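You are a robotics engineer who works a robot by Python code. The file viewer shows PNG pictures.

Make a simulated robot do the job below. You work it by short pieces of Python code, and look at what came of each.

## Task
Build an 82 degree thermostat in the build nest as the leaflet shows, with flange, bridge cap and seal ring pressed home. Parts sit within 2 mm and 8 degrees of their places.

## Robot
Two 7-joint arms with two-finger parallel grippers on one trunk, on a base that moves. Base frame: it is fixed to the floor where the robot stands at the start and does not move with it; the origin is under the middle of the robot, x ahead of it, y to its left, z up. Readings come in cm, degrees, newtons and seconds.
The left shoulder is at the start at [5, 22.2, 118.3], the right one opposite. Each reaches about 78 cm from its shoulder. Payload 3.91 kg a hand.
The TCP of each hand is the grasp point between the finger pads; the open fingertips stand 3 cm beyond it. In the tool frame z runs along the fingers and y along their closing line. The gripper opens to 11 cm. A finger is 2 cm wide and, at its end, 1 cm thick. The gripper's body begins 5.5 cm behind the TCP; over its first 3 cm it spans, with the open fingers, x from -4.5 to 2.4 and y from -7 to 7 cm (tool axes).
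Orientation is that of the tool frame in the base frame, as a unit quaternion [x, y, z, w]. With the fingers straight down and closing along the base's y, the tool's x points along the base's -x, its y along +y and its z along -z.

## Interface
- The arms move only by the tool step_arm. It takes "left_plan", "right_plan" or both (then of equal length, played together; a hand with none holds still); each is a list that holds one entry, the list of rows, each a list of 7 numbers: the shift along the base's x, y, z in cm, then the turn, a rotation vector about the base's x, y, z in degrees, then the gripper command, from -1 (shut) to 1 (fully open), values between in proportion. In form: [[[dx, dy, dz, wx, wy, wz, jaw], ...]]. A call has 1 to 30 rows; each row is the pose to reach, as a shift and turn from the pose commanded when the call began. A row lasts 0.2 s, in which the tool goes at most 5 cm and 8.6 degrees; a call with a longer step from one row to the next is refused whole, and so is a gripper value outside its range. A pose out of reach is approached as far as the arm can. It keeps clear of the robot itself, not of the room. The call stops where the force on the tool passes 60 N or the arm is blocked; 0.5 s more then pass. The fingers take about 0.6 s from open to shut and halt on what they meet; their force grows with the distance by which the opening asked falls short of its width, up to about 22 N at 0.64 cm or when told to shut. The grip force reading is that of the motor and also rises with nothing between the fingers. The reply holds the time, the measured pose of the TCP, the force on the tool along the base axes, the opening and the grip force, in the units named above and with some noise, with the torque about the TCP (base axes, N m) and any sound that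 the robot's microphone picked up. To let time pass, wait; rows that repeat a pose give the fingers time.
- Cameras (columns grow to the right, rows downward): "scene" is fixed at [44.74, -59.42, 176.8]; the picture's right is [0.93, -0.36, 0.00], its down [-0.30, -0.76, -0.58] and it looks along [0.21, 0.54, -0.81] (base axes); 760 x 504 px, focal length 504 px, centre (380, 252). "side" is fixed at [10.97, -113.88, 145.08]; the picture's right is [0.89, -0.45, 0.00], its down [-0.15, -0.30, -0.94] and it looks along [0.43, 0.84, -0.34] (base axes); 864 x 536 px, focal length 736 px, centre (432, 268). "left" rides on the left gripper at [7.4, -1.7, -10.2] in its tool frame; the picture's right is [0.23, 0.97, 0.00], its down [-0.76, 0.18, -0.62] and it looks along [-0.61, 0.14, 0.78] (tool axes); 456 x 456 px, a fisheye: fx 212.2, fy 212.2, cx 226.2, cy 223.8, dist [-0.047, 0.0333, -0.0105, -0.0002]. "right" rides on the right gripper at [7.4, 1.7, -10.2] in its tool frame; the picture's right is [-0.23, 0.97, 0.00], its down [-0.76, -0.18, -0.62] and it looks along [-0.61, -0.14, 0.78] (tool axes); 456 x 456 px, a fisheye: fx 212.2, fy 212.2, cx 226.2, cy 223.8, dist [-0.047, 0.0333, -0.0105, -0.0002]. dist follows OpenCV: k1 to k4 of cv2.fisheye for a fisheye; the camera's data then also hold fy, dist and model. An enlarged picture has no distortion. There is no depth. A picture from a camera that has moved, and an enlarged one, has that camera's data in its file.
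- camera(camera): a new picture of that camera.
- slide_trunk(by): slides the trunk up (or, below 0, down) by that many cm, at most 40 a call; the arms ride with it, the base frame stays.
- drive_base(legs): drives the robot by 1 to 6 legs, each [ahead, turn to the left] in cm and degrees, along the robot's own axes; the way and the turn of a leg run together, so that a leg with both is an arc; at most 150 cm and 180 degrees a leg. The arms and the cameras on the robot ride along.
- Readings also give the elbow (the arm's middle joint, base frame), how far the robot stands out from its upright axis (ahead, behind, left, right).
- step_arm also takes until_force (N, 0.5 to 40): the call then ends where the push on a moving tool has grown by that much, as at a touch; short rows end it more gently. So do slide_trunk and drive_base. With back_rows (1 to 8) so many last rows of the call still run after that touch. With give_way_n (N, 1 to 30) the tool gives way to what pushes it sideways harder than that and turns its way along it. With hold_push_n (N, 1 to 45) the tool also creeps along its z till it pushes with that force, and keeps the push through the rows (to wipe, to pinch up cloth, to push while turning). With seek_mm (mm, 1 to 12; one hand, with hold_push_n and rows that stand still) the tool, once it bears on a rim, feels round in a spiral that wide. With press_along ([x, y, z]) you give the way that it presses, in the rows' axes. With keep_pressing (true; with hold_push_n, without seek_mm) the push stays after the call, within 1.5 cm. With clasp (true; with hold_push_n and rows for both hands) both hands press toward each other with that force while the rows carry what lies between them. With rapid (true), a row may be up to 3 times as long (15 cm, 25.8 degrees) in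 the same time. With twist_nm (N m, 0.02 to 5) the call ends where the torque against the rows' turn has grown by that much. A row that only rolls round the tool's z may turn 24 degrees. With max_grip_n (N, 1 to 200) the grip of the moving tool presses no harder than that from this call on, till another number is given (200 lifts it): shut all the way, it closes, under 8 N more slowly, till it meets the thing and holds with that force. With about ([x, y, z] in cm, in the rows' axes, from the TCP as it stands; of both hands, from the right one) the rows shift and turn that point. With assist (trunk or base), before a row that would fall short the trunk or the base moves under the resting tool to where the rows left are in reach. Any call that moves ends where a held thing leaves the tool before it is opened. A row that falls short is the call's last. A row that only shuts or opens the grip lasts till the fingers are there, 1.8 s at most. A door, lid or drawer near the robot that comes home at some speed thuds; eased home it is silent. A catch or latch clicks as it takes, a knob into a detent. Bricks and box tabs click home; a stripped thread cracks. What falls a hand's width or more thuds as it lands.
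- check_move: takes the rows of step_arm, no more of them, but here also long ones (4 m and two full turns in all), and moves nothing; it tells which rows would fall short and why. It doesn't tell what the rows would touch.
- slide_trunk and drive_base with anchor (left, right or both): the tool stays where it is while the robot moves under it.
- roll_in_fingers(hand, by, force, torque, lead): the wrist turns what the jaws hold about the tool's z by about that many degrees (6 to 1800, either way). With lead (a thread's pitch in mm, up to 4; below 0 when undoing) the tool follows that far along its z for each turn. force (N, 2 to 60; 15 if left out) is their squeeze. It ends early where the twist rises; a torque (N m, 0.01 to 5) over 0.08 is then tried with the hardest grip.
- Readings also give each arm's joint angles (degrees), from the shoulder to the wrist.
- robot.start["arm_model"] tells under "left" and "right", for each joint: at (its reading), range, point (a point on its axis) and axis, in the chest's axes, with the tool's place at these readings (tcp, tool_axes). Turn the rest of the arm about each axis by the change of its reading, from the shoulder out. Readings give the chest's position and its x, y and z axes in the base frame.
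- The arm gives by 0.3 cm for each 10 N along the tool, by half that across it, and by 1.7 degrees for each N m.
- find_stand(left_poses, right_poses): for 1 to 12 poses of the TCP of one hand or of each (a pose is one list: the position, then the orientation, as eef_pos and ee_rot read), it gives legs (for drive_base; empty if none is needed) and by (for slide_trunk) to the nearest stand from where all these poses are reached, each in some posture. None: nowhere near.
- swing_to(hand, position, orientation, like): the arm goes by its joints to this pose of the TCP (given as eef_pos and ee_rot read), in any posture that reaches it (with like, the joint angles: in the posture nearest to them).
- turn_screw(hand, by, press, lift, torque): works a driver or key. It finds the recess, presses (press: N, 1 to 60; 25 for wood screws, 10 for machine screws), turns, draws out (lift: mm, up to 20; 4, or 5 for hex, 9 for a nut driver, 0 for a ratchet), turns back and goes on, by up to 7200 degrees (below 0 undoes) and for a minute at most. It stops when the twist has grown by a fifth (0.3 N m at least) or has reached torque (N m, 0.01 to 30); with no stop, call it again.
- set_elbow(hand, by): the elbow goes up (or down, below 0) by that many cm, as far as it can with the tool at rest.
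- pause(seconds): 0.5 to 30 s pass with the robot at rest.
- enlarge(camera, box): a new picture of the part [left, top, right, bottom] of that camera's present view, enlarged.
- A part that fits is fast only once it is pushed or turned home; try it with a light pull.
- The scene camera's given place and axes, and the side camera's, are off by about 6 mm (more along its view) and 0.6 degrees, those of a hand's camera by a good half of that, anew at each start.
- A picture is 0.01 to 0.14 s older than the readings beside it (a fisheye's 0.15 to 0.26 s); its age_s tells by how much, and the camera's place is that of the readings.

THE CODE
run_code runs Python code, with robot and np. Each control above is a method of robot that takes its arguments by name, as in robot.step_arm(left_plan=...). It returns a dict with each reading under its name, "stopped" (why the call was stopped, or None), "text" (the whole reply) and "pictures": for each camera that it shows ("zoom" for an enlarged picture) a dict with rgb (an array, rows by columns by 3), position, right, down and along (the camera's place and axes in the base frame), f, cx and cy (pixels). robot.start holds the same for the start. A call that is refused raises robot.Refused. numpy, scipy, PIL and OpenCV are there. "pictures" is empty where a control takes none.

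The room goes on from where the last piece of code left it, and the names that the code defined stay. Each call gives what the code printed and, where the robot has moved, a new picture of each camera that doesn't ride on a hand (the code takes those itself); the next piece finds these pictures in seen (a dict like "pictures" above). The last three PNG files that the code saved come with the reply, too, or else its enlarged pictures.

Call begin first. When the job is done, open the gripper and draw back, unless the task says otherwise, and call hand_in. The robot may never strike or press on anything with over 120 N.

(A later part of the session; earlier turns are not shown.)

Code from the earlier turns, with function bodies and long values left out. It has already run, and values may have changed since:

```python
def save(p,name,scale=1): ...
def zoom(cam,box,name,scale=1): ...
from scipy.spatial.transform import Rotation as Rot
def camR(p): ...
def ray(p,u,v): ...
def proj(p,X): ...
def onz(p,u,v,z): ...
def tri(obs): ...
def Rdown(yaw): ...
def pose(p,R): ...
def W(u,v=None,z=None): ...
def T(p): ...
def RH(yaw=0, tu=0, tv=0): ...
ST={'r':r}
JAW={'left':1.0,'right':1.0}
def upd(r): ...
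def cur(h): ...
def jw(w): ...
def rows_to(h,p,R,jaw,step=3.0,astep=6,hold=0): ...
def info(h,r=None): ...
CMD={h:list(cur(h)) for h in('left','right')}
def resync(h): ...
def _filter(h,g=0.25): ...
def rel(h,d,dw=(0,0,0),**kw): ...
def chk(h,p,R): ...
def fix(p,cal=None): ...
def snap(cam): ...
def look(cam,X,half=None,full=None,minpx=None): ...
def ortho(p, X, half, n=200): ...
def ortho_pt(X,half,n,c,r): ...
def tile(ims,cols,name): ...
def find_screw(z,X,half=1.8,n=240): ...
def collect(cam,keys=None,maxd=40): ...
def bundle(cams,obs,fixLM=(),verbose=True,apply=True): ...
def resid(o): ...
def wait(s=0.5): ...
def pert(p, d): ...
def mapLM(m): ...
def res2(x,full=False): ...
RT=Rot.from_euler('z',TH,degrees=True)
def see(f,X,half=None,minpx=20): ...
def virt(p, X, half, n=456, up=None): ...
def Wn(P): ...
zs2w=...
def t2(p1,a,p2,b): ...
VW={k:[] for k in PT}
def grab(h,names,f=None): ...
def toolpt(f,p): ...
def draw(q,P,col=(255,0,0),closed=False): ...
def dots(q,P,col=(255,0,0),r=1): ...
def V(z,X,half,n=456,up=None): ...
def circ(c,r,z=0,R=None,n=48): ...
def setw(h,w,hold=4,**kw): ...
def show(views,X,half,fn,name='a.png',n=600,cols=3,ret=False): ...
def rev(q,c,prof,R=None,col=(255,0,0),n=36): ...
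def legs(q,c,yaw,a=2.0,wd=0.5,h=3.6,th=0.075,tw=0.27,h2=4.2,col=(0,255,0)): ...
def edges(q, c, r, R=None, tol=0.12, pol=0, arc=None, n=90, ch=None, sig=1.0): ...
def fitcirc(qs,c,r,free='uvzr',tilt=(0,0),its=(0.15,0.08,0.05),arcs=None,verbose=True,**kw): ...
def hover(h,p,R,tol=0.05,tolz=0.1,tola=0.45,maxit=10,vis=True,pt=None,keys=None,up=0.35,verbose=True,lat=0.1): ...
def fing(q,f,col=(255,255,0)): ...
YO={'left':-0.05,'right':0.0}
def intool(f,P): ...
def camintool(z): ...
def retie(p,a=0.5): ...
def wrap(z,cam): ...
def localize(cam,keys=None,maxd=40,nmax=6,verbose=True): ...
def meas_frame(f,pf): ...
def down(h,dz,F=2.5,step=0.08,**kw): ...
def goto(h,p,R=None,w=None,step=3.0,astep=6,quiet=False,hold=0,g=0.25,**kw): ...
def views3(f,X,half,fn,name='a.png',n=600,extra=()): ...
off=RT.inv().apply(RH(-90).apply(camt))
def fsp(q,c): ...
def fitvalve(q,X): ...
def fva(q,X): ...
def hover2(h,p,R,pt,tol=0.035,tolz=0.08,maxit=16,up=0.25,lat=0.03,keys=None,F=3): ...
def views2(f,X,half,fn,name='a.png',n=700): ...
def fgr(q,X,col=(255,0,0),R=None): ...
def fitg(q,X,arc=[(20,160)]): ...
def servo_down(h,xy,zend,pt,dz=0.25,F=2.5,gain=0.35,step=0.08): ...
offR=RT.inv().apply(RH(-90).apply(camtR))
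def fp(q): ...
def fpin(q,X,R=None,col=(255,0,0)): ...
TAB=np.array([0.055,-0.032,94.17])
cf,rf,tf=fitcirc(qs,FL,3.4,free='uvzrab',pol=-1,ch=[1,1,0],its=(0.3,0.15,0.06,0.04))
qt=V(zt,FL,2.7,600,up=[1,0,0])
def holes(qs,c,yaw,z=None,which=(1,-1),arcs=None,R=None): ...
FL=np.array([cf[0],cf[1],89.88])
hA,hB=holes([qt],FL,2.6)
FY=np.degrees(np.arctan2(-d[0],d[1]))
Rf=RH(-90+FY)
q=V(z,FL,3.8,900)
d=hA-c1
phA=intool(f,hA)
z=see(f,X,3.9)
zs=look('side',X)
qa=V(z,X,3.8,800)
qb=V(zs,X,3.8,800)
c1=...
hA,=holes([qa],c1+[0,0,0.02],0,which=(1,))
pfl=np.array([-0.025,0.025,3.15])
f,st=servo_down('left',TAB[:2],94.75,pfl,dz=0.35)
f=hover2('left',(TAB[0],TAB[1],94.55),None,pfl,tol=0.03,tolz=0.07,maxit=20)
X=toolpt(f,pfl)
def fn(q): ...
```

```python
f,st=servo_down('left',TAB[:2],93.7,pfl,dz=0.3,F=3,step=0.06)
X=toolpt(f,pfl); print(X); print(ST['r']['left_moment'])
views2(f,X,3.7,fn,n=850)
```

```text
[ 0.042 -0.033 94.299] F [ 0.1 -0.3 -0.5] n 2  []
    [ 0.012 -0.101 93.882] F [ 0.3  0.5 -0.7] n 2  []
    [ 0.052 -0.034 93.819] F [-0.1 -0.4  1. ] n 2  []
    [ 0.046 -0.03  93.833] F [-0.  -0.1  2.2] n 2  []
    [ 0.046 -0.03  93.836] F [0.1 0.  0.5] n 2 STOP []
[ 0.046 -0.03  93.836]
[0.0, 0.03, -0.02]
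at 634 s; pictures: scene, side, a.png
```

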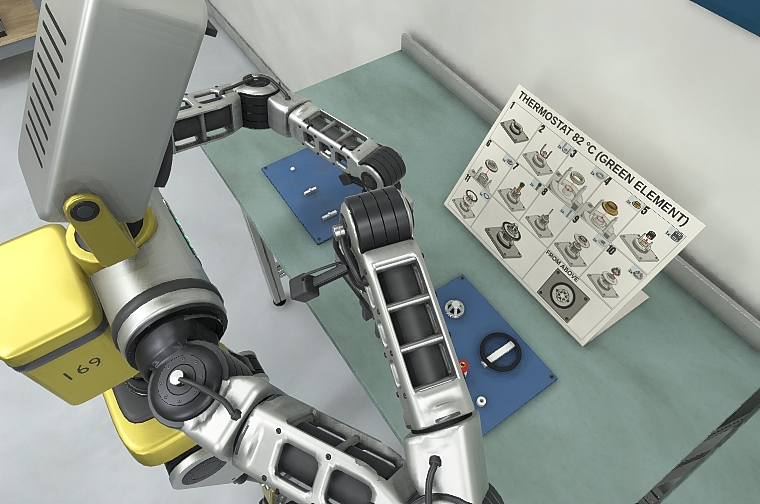

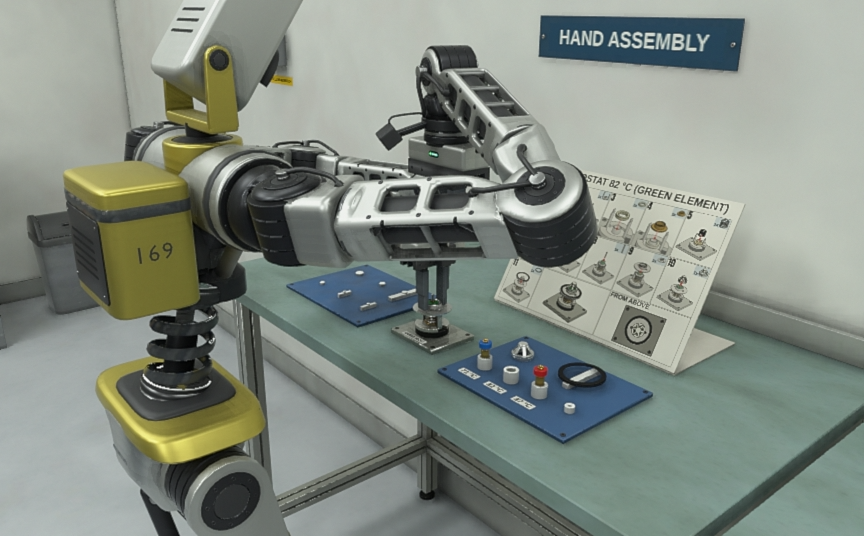

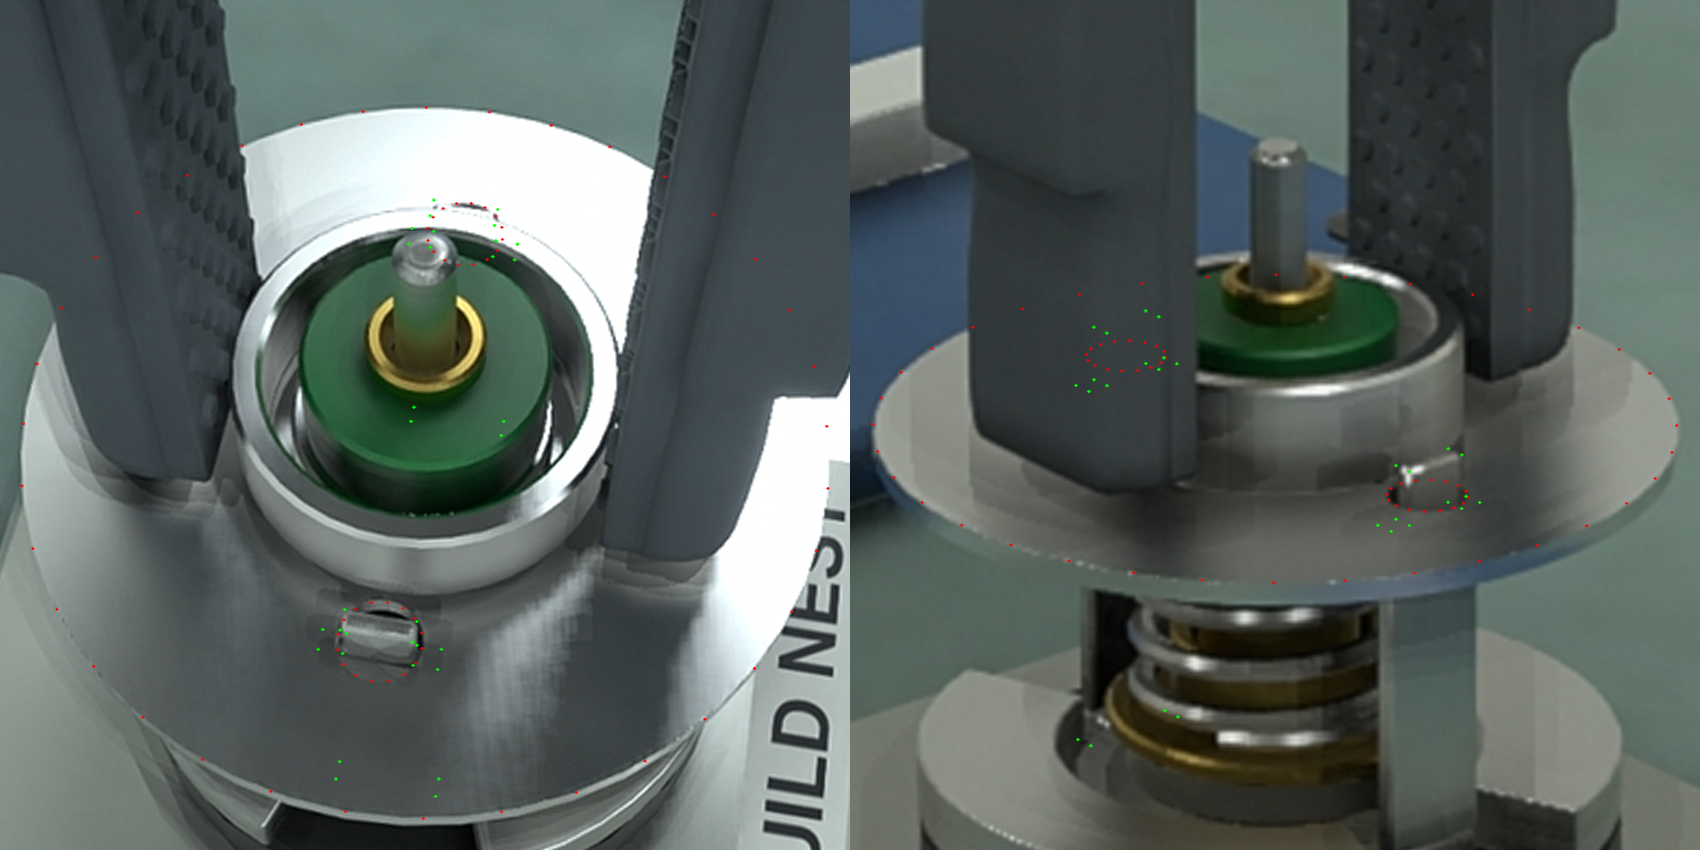

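```python
def extra(r): return [l for l in r['text'].split('\n') if not any(l.startswith(k) for k in('left_','right_','clock','trunk','robot x','stands','chest','left joints','right joints'))]
def press(h,Fmax,dz=0.1,maxd=1.8,pt=None):
    tot=0; log=[]
    while tot<maxd:
        r=rel(h,(0,0,-dz),hold=2,quiet=True,step=0.05); tot+=dz
        Fm=RT.inv().apply(r.get(h+'_mean force',r[h+'_force'])); ex=extra(r)
        print('  cmd -%.2f'%tot,'tcp',T(cur(h)[0]).round(2),'F',Fm.round(1),'M',RT.inv().apply(r[h+'_moment']).round(2),'w',r[h+'_gripper_width'],ex if ex else '')
        if r['stopped'] or Fm[2]>Fmax or np.hypot(Fm[0],Fm[1])>12: break
    return tot,ex
tot,ex=press('left',24)
f=localize('left'); X=toolpt(f,pfl); print(X)
views2(f,X,3.7,fn,n=850)
```

```text
cmd -0.10 tcp [ 0.16 -0.   96.98] F [ 0.   0.1 -0.2] M [ 0.03  0.   -0.01] w 3.13 
  cmd -0.20 tcp [ 0.16 -0.   96.98] F [-0.5  0.4  2.8] M [0.03 0.03 0.02] w 3.13 
  cmd -0.30 tcp [ 0.16 -0.   96.98] F [-0.4  1.2  6.5] M [ 0.04  0.03 -0.03] w 3.13 
  cmd -0.40 tcp [ 0.16 -0.   96.98] F [-0.4  0.6  6.8] M [0.04 0.02 0.03] w 3.13 
  cmd -0.50 tcp [ 0.16 -0.   96.98] F [-0.3  1.2  8.4] M [0.09 0.06 0.  ] w 3.13 
  cmd -0.60 tcp [ 0.16 -0.   96.98] F [-0.7  1.4 10.5] M [ 0.05  0.07 -0.01] w 3.13 
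  cmd -0.70 tcp [ 0.16 -0.   96.98] F [-1.   1.7 12.3] M [ 0.08  0.07 -0.01] w 3.13 
  cmd -0.80 tcp [ 0.09 -0.06 96.74] F [ 0.2  0.8 12. ] M [ 0.04 -0.02 -0.01] w 3.13 
  cmd -0.90 tcp [ 0.09 -0.06 96.74] F [-0.3  0.6 13.2] M [ 0.05  0.03 -0.02] w 3.13 
  cmd -1.00 tcp [ 0.1  -0.07 96.74] F [-1.5  2.4 16.1] M [0.06 0.06 0.03] w 3.13 
  cmd -1.10 tcp [ 0.1  -0.07 96.71] F [-1.9  2.6 16.8] M [0.07 0.11 0.04] w 3.13 
far from cmd [ 0.084  0.042 95.778]
  cmd -1.20 tcp [ 0.1  -0.07 96.71] F [-1.9  2.9 19.7] M [ 0.11  0.18 -0.01] w 3.13 
loc left ['an', 'bn'] d [-0.07  0.02  0.08] [ 0.  0. -0.] res 0.003 true [ 0.02 -0.04 96.74]
[ 0.046 -0.07  93.595]
at 645 s; pictures: scene, side, a.png
```

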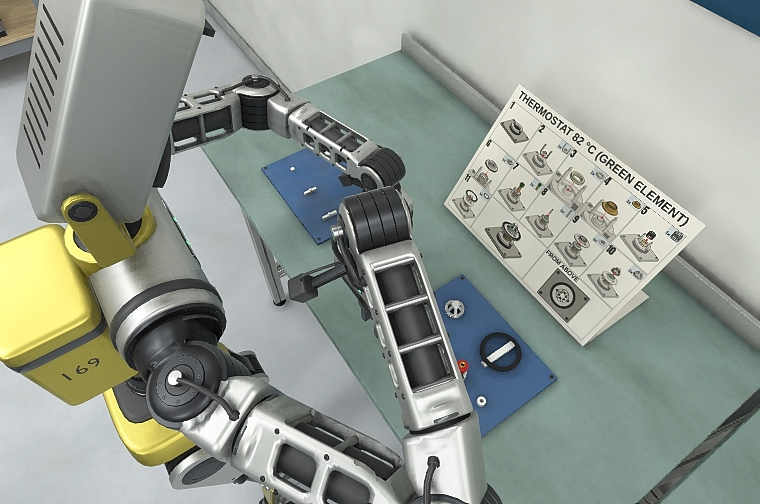

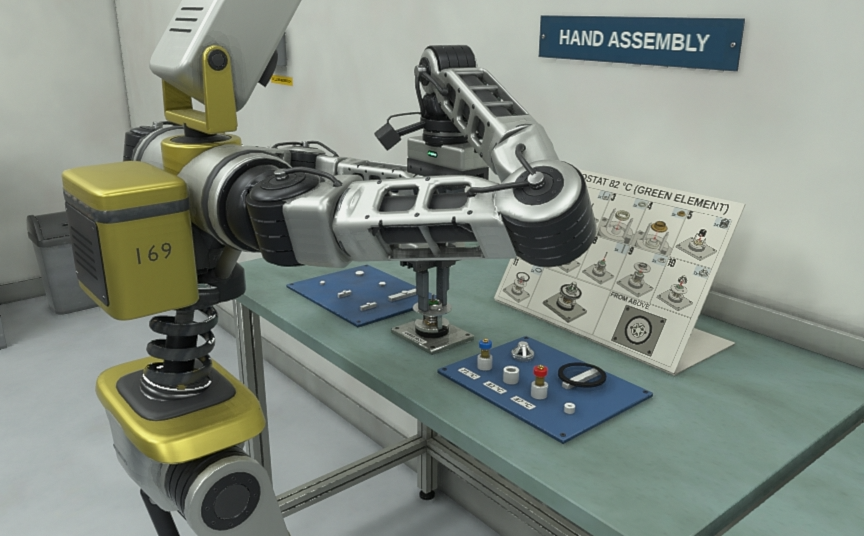

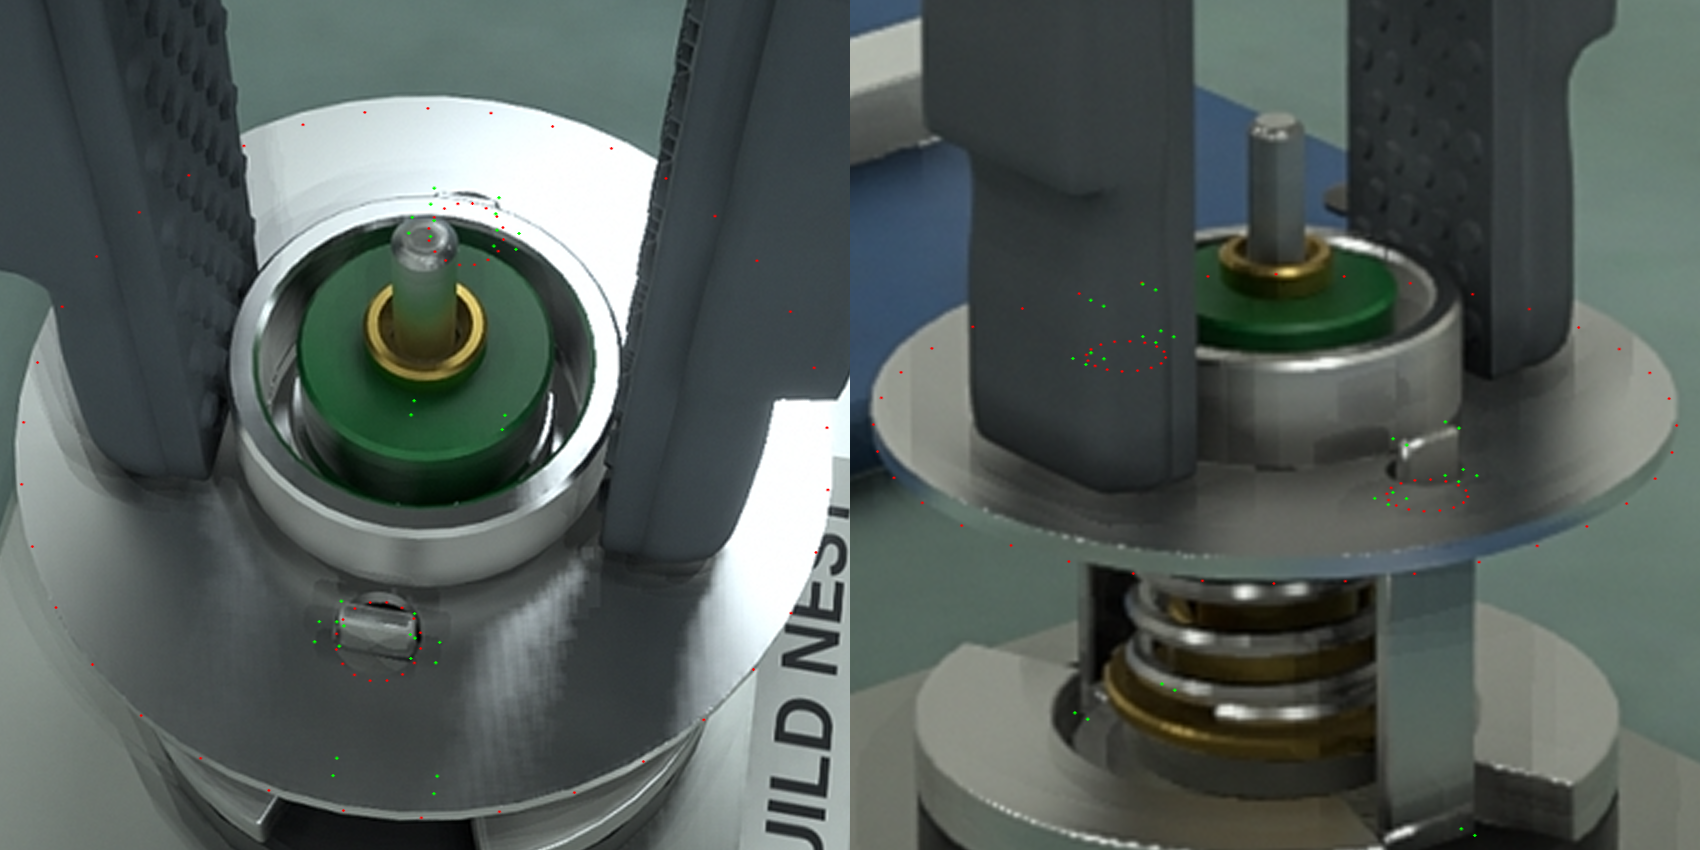

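```python
CMD['left'][0]=W([0.084,0.042,95.778]); CMD['left'][1]=RH(-90.1)
def raw(h,d,n=1,hold=0,**kw):
    dw=RT.apply(np.array(d,float)); rows=[[*map(float,dw*k/n),0,0,0,JAW[h]] for k in range(1,n+1)]; rows+=[rows[-1]]*hold
    r=upd(robot.step_arm(**{h+'_plan':[rows]},**kw))
    if r['stopped']: resync(h)
    else: CMD[h][0]=CMD[h][0]+dw
    return r
def press(h,Fmax,dz=0.1,maxd=2.6,lat=True):
    tot=0
    while tot<maxd:
        Fm=RT.inv().apply(ST['r'].get(h+'_mean force',ST['r'][h+'_force']))
        dl=np.clip(Fm[:2]*0.008,-0.03,0.03)*(np.abs(Fm[:2])>1.5) if lat else np.zeros(2)
        r=raw(h,(*dl,-dz),n=2,hold=2); tot+=dz
        Fm=RT.inv().apply(r.get(h+'_mean force',r[h+'_force'])); ex=extra(r)
        print('  cmd -%.2f'%tot,'tcp',T(cur(h)[0]).round(2),'F',Fm.round(1),'M',RT.inv().apply(r[h+'_moment']).round(2),'w',r[h+'_gripper_width'],ex if ex else '')
        if r['stopped'] or Fm[2]>Fmax or np.hypot(Fm[0],Fm[1])>12: break
    return tot
def unload(h,Fmin=2.5,dz=0.15):
    for i in range(30):
        r=raw(h,(0,0,dz),n=1,hold=2); Fm=RT.inv().apply(r.get(h+'_mean force',r[h+'_force']))
        if extra(r): print(extra(r))
        if Fm[2]<Fmin: break
    print('unloaded',i+1,T(CMD[h][0])); info(h)
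tot=press('left',32); r=wait(1); info('left')
unload('left')
f=localize('left'); X=np.array([0.046,-0.03,93.836])
def fn(q):
    rev(q,X,[(3.497,0)]); legs(q,[TAB[0],TAB[1],90.26],0,a=2.055,h=3.4,h2=3.9,tw=0.295,th=0.09)
views2(f,X-[0,0,1],3.7,fn,n=850)
```

```text
cmd -0.10 tcp [ 0.09 -0.07 96.71] F [-1.2  0.7 21.5] M [0.13 0.12 0.03] w 3.13 
  cmd -0.20 tcp [ 0.1  -0.08 96.71] F [-2.   3.8 23.7] M [0.13 0.19 0.02] w 3.13 
  cmd -0.30 tcp [ 0.09 -0.07 96.7 ] F [-0.8  1.3 25.3] M [0.09 0.22 0.03] w 3.13 
  cmd -0.40 tcp [ 0.09 -0.08 96.7 ] F [-0.8  3.1 27.6] M [ 0.12  0.19 -0.01] w 3.13 
  cmd -0.50 tcp [ 0.09 -0.07 96.7 ] F [-1.5  2.2 29.3] M [0.12 0.22 0.01] w 3.13 
  cmd -0.60 tcp [ 0.08 -0.07 96.7 ] F [-0.3  1.4 28.7] M [0.14 0.25 0.01] w 3.13 
  cmd -0.70 tcp [ 0.08 -0.07 96.7 ] F [-0.4  1.4 30.7] M [0.17 0.27 0.01] w 3.13 
  cmd -0.80 tcp [ 0.07 -0.07 96.7 ] F [ 0.1  1.4 32.3] M [ 0.16  0.25 -0.01] w 3.13 
l T [ 0.07 -0.07 96.7 ] yaw -90.2 lean -0.36 0.45 F [ 0.   1.4 32.9] w 3.13 g 21.9 t 653.5  
unloaded 11 [ 0.038  0.14  96.628]
l T [ 0.08 -0.   96.71] yaw -90.2 lean -0.07 0.09 F [ 0.7 -1.2  2.1] w 3.13 g 22.1 t 661.2  
loc left ['an', 'bn'] d [ 0.02  0.01 -0.01] [ 0.   -0.   -0.01] res 0.001 true [-0.02  0.05 96.76]
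at 662 s; pictures: scene, side, a.png
```

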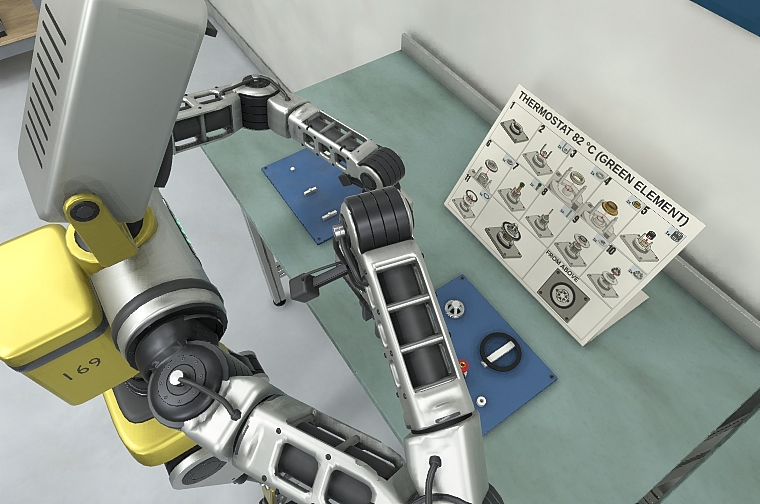

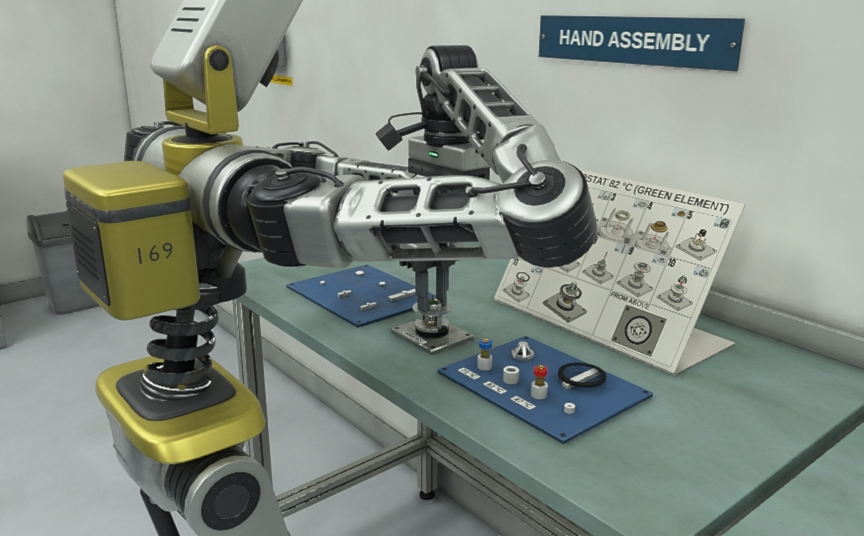

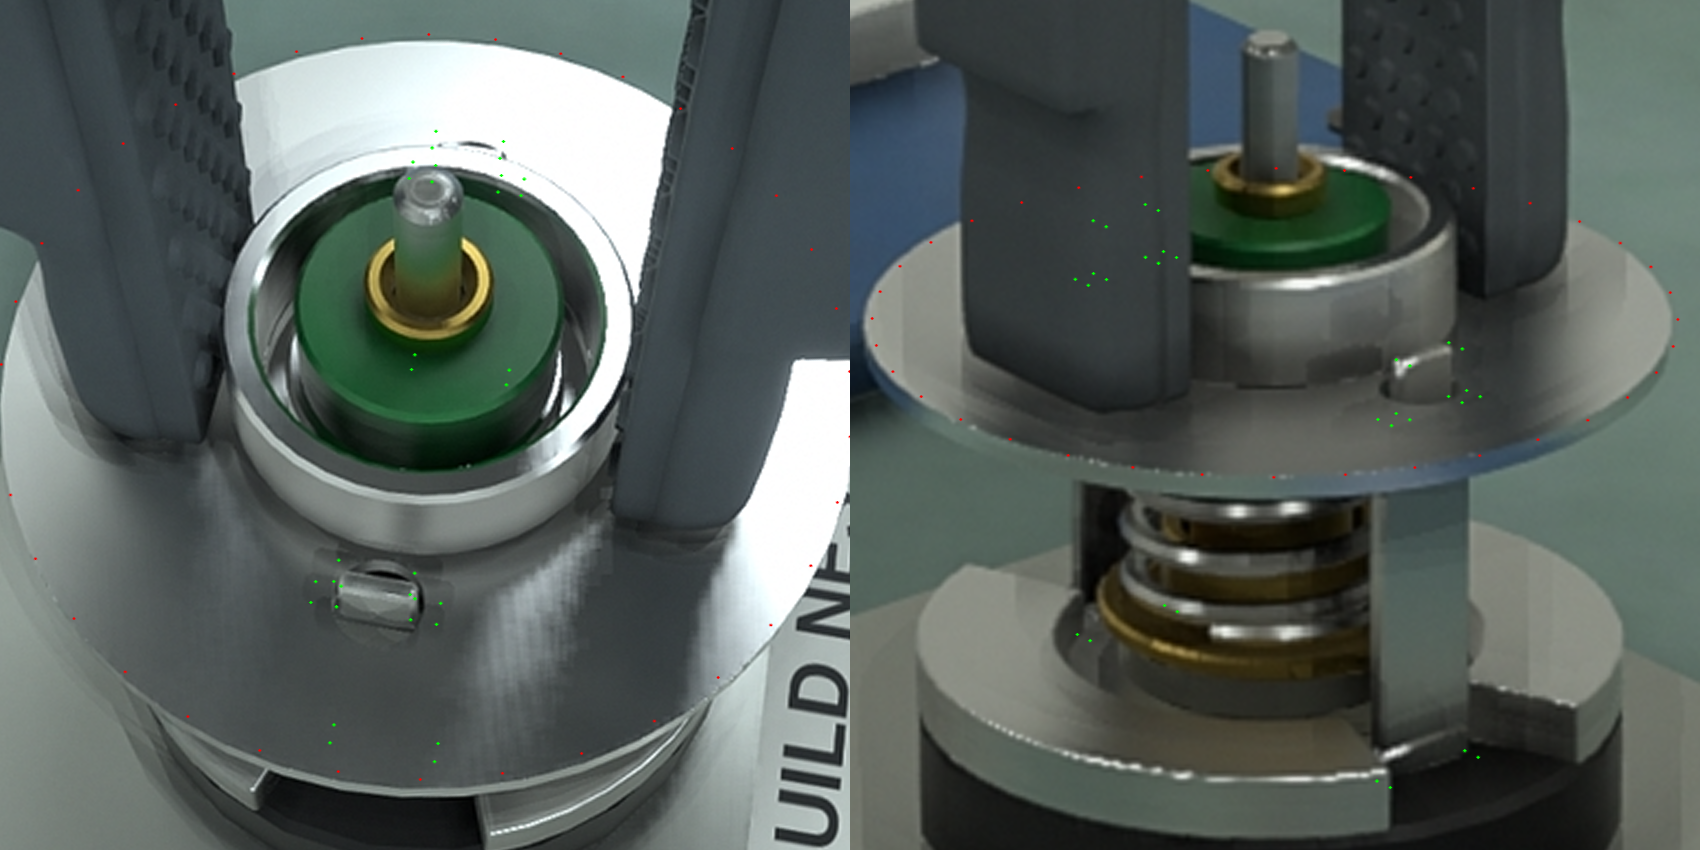

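```python
Xv=np.array([0,0,92.6])
za=look('side',Xv)
r=rel('left',(0,-0.05,0.33),step=0.05,until_force=5,hold=0); f=localize('left'); info('left')
zb=look('side',Xv)
qa=V(za,Xv,3.7,850); qb=V(zb,Xv,3.7,850)
for q in(qa,qb): legs(q,[TAB[0],TAB[1],90.26],0,a=2.055,h=3.4,h2=3.9,tw=0.295,th=0.09)
tile([qa['vis'],qb['vis']],2,'a.png')
```

```text
l T [ 0.02  0.03 97.01] yaw -90.2 lean -0.02 -0.16 F [-0.1 -1.  -2. ] w 3.13 g 22.5 t 663.6  
loc left ['an', 'bn'] d [-0.01 -0.08  0.06] [-0.   -0.   -0.02] res 0.002 true [-0.06  0.01 97.01]
l T [ 0.02  0.04 96.97] yaw -90.2 lean -0.02 -0.16 F [ 0.   0.2 -2.4] w 3.13 g 22.1 t 664.1
at 664 s; pictures: scene, side, a.png
```

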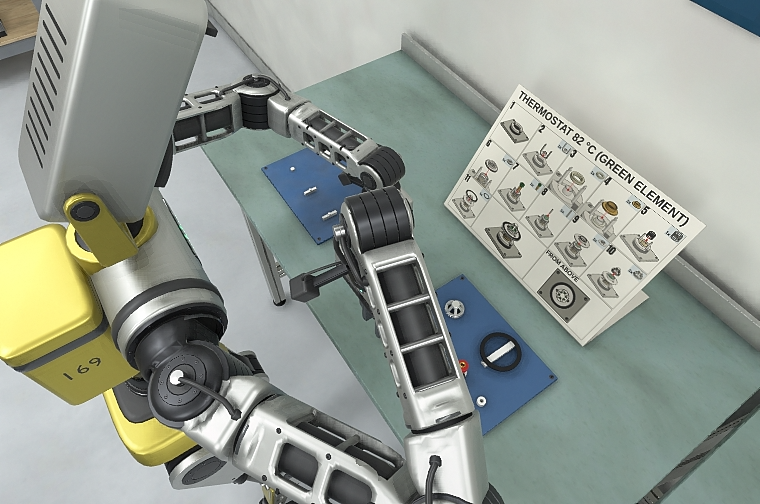

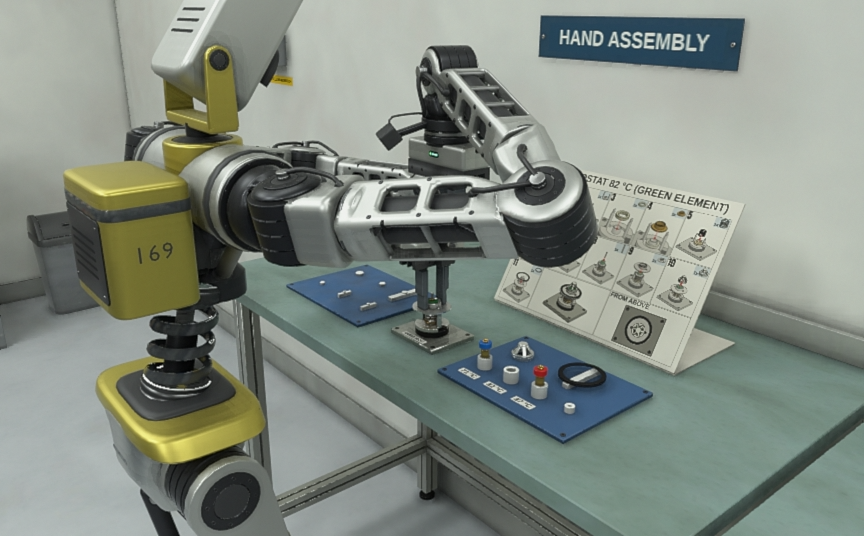

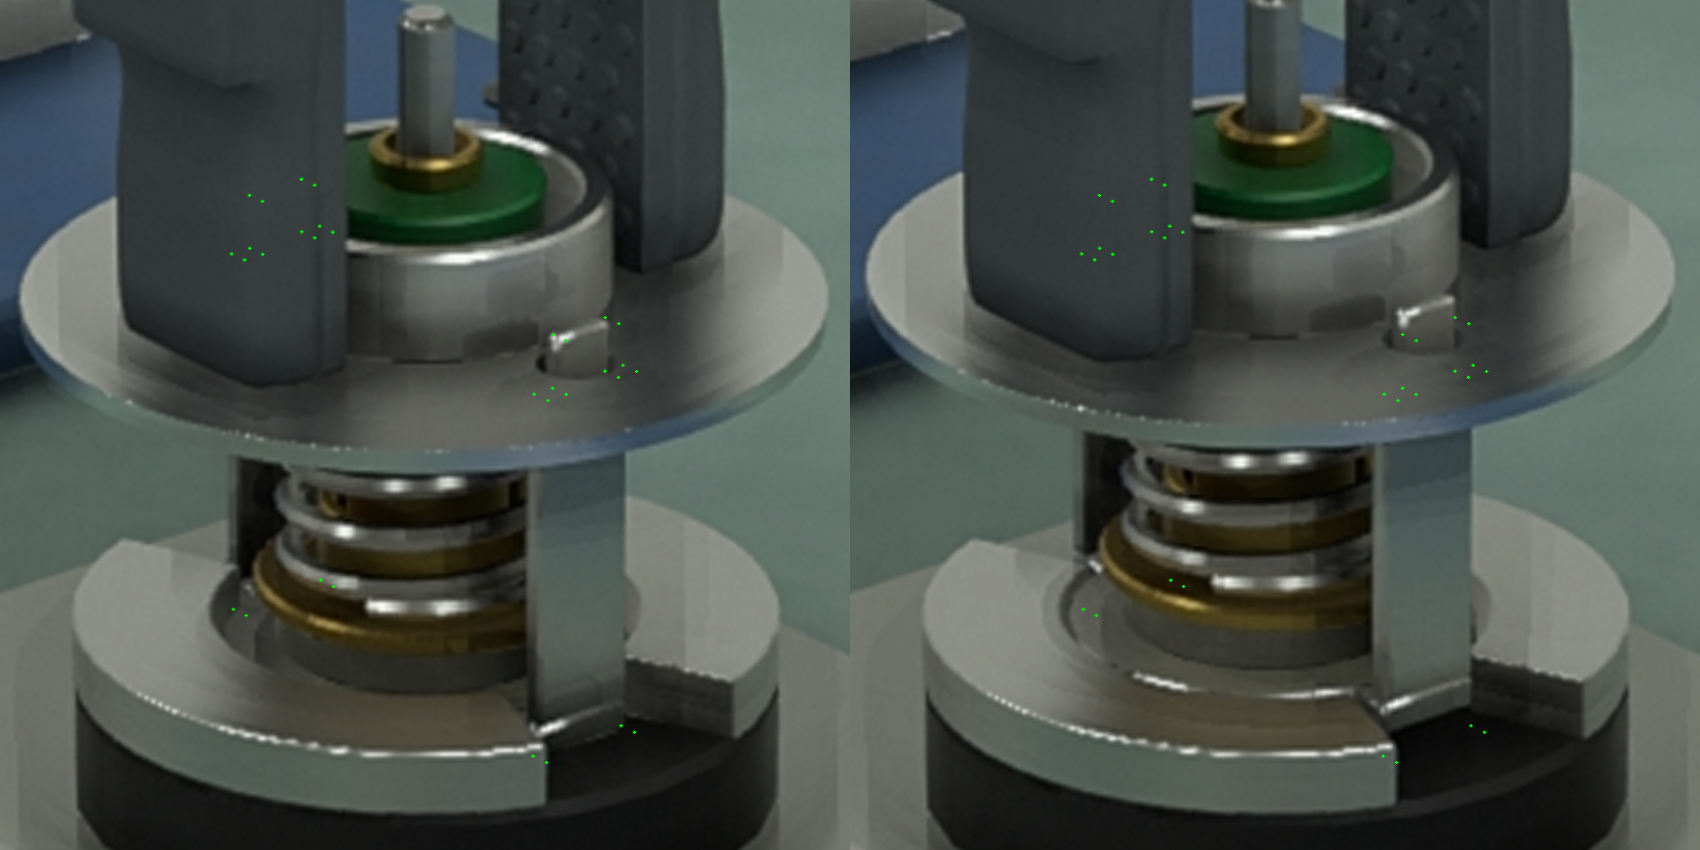

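```python
pfl=np.array([-0.025,0.025,2.92])
f,st=servo_down('left',(0.02,0.0),93.7,pfl,dz=0.2,F=3,step=0.05)
setw('left',4.3,hold=5)
rel('left',(0,0,4.5),step=0.7)
f=localize('left'); za=see(f,(0,0,94),3.9)
goto('right',(-10,-32,113),RH(0))
goto('left',(-off[0],-off[1],101.5),RH(-90)); f=localize('left'); z=see(f,(0,0,94),3.9); z2=see(f,(0,0,95),2.0)
qa=V(za,(0,0,94),3.8,600); q=V(z,(0,0,94),3.8,600,up=[1,0,0]); qs_=V(look('side',(0,0,93.5)),(0,0,93.5),3.8,600); q2=V(z2,(0,0,95),2.0,600,up=[1,0,0])
FLN,r1,t1=fitcirc([q,qa,qs_],(0,0,93.83),3.497,free='uvzab',pol=0,its=(0.1,0.06,0.04),arcs=[None,[(30,150)],[(150,182),(358,30)]])
cb1,rb1,_=fitcirc([q2],(FLN[0],FLN[1],94.8),1.3,free='uvr',pol=1,ch=[1,1,1],its=(0.08,0.04))
cg1,_,_=fitcirc([q2],(FLN[0],FLN[1],94.88),1.05,free='uv',pol=-1,ch=[-0.5,1,-0.7],its=(0.1,0.04))
tile([qa['vis'],q['vis'],qs_['vis'],q2['vis']],2,'a.png')
goto('left',(0,6,104),RH(-90)); goto('left',(-4,24,104),RH(-60))
```

```text
[ 0.044 -0.022 93.846] F [ 0.1  0.1 -2.5] n 2  []
    [ 0.058 -0.013 93.834] F [0.4 0.1 0. ] n 2 STOP []
l T [ 0.02  0.08 96.73] yaw -90.2 lean -0.02 -0.16 F [-0.  -0.2 -0.2] w 4.36 g 0.1 t 669.7  
l T [  0.06   0.05 101.18] yaw -90.2 lean -0.16 0.02 F [-0.5 -0.4 -0.2] w 4.36 g 0.1 t 671.4  
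loc left ['an', 'bn', 'cn'] d [-0.02  0.02  0.02] [-0.   -0.    0.02] res 0.006 true [ -0.05   0.07 101.17]
r T [ -9.94 -32.23 112.88] yaw 0.2 lean 0.10 -0.13 F [ 0.4 -0.4  0.4] w 1.99 g 0.1 t 673.4  
l T [  1.45  -7.65 101.46] yaw -90.2 lean 0.16 -0.02 F [-0.5  0.2  0. ] w 4.36 g 0.1 t 674.5  
loc left ['dn', 'cn', 'bn', 'a2', 'b2'] d [ 0.09 -0.03  0.08] [-0.   -0.02 -0.07] res 0.009 true [  1.41  -7.65 101.49]
circle [ 0.008 -0.009 93.816] r 3.497 tilt 0.5 -0.3 n 147 med 0.005
circle [ 0.024 -0.011 94.8  ] r 1.262 tilt 0.0 0.0 n 88 med 0.003
circle [ 0.023 -0.045 94.88 ] r 1.050 tilt 0.0 0.0 n 90 med 0.001
l T [ -0.22   6.02 103.93] yaw -90.1 lean 0.00 0.00 F [ 0.1 -0.4  0. ] w 4.36 g 0.1 t 676.4  
l T [ -4.02  24.09 104.  ] yaw -59.6 lean -0.12 0.23 F [-0.3 -0.2 -0.1] w 4.36 g 0.0 t 678.3
at 678 s; pictures: scene, side, a.png
```

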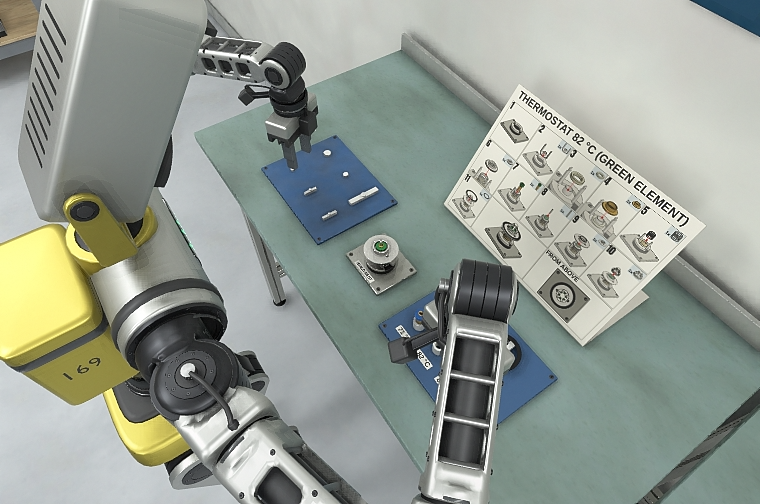

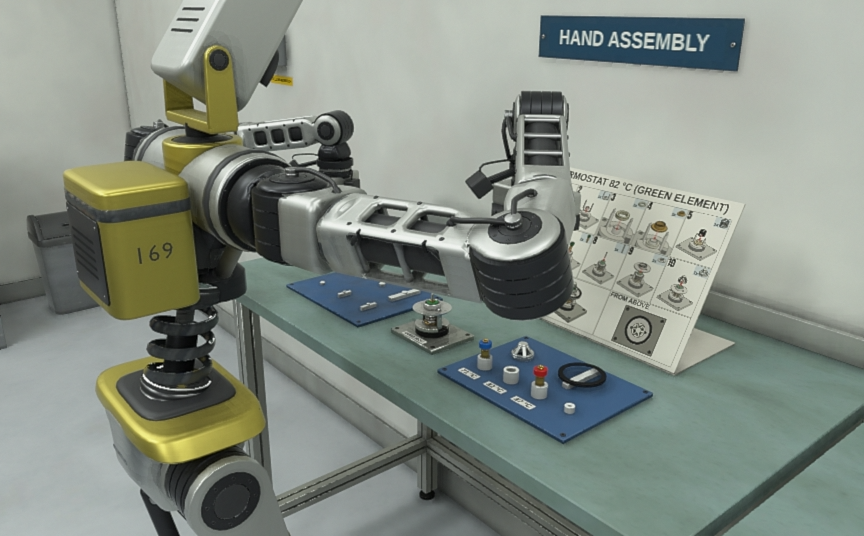

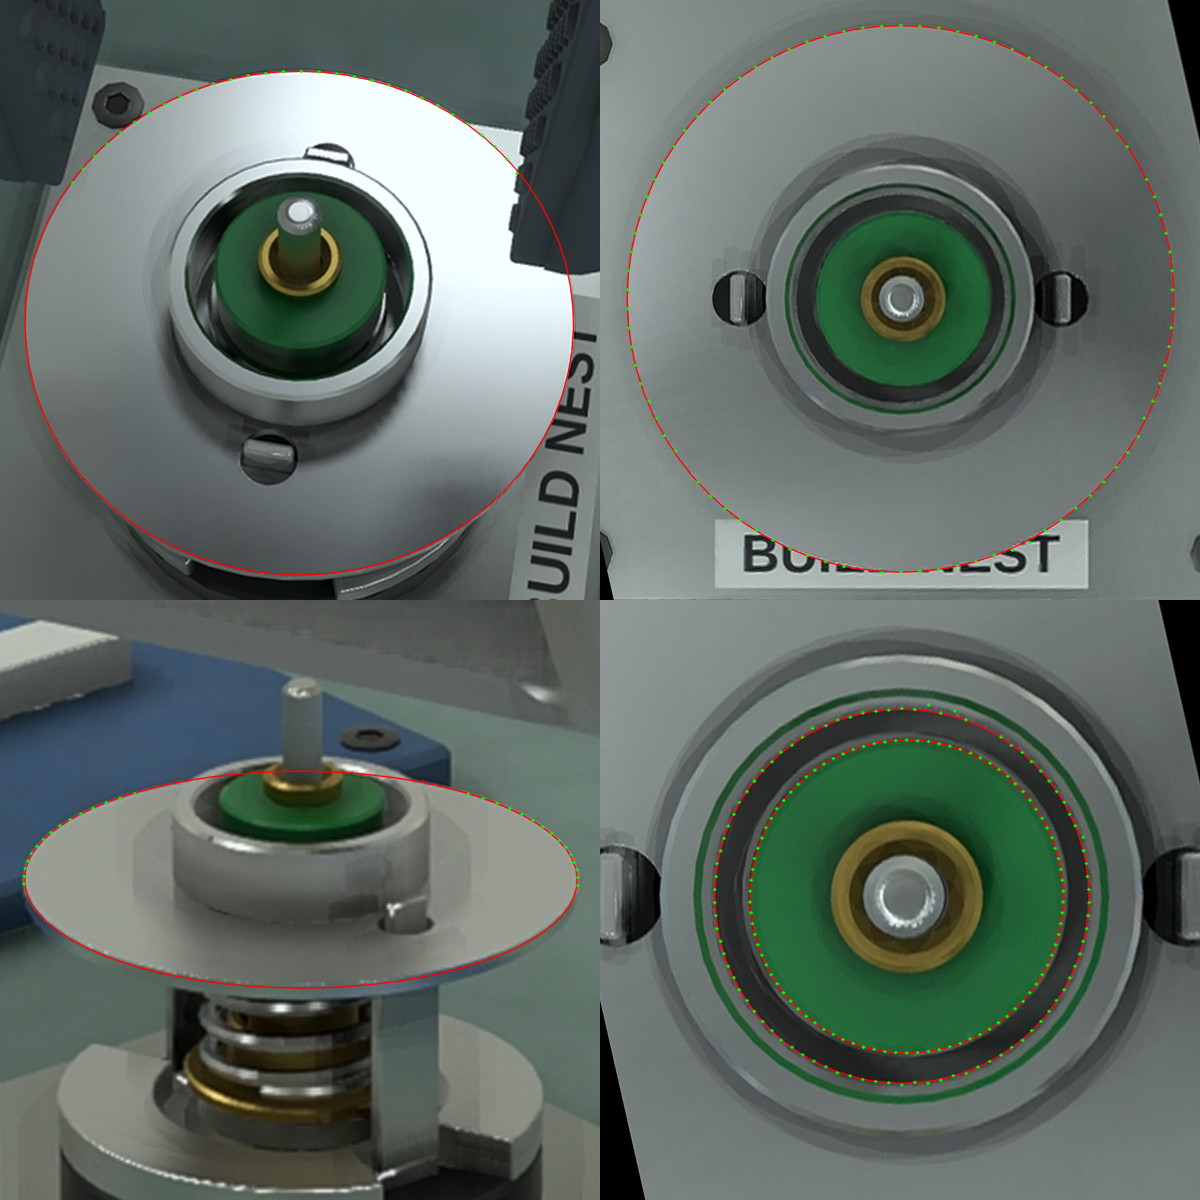

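```python
FLN=np.array([0.015,-0.01,93.83])
CP=np.array([5.55,-17.3,88.88])
goto('right',(0,-24,104),RH(-60),w=5)
goto('right',(CP[0]-offR[0],CP[1]-offR[1],99.5),RH(-90)); f=localize('right'); zc=see(f,CP+[0,0,1],2.4); VW['cap'].append(zc)
qs=[V(z,CP+[0,0,1],2.3,600,up=[1,0,0] if z is zc else None) for z in VW['cap']]
cc,rc,tc=fitcirc(qs,CP+[0,0,0.85],1.85,free='uvzr',pol=-1,ch=[1,0.5,0],its=(0.2,0.1,0.05),arcs=[[(0,35),(145,180)],[(0,180)],None])
ch_,rh_,_=fitcirc(qs[:2],[cc[0],cc[1],91.35],0.68,free='uvzr',pol=0,its=(0.08,0.05))
q=V(zs2w,CP+[0,0,1],2.3,600); rev(q,cc,[(rc,0),(rc,88.88-cc[2])]); rev(q,ch_,[(rh_,0)])
zl=zoom('side',[690,258,716,280],'c.png'); 
tile([x['vis'] for x in qs+[q]],2,'a.png')
```

```text
r T [ -0.1  -24.06 104.07] yaw -60.4 lean -0.23 -0.12 F [ 0.7 -1.1 -0.7] w 4.99 g 0.0 t 681.0  
r T [  3.72 -24.42  99.37] yaw -89.6 lean -0.09 -0.07 F [ 0.7 -0.1 -0.7] w 4.99 g 0.0 t 682.5  
loc right [] d [0. 0. 0.] [0. 0. 0.] res -1.000 true [  3.69 -24.48  99.4 ]
circle [  5.579 -17.227  89.848] r 1.831 tilt 0.0 0.0 n 154 med 0.003
circle [  5.65  -17.201  91.346] r 0.707 tilt 0.0 0.0 n 178 med 0.002
at 683 s; pictures: scene, side, c.png, a.png
```

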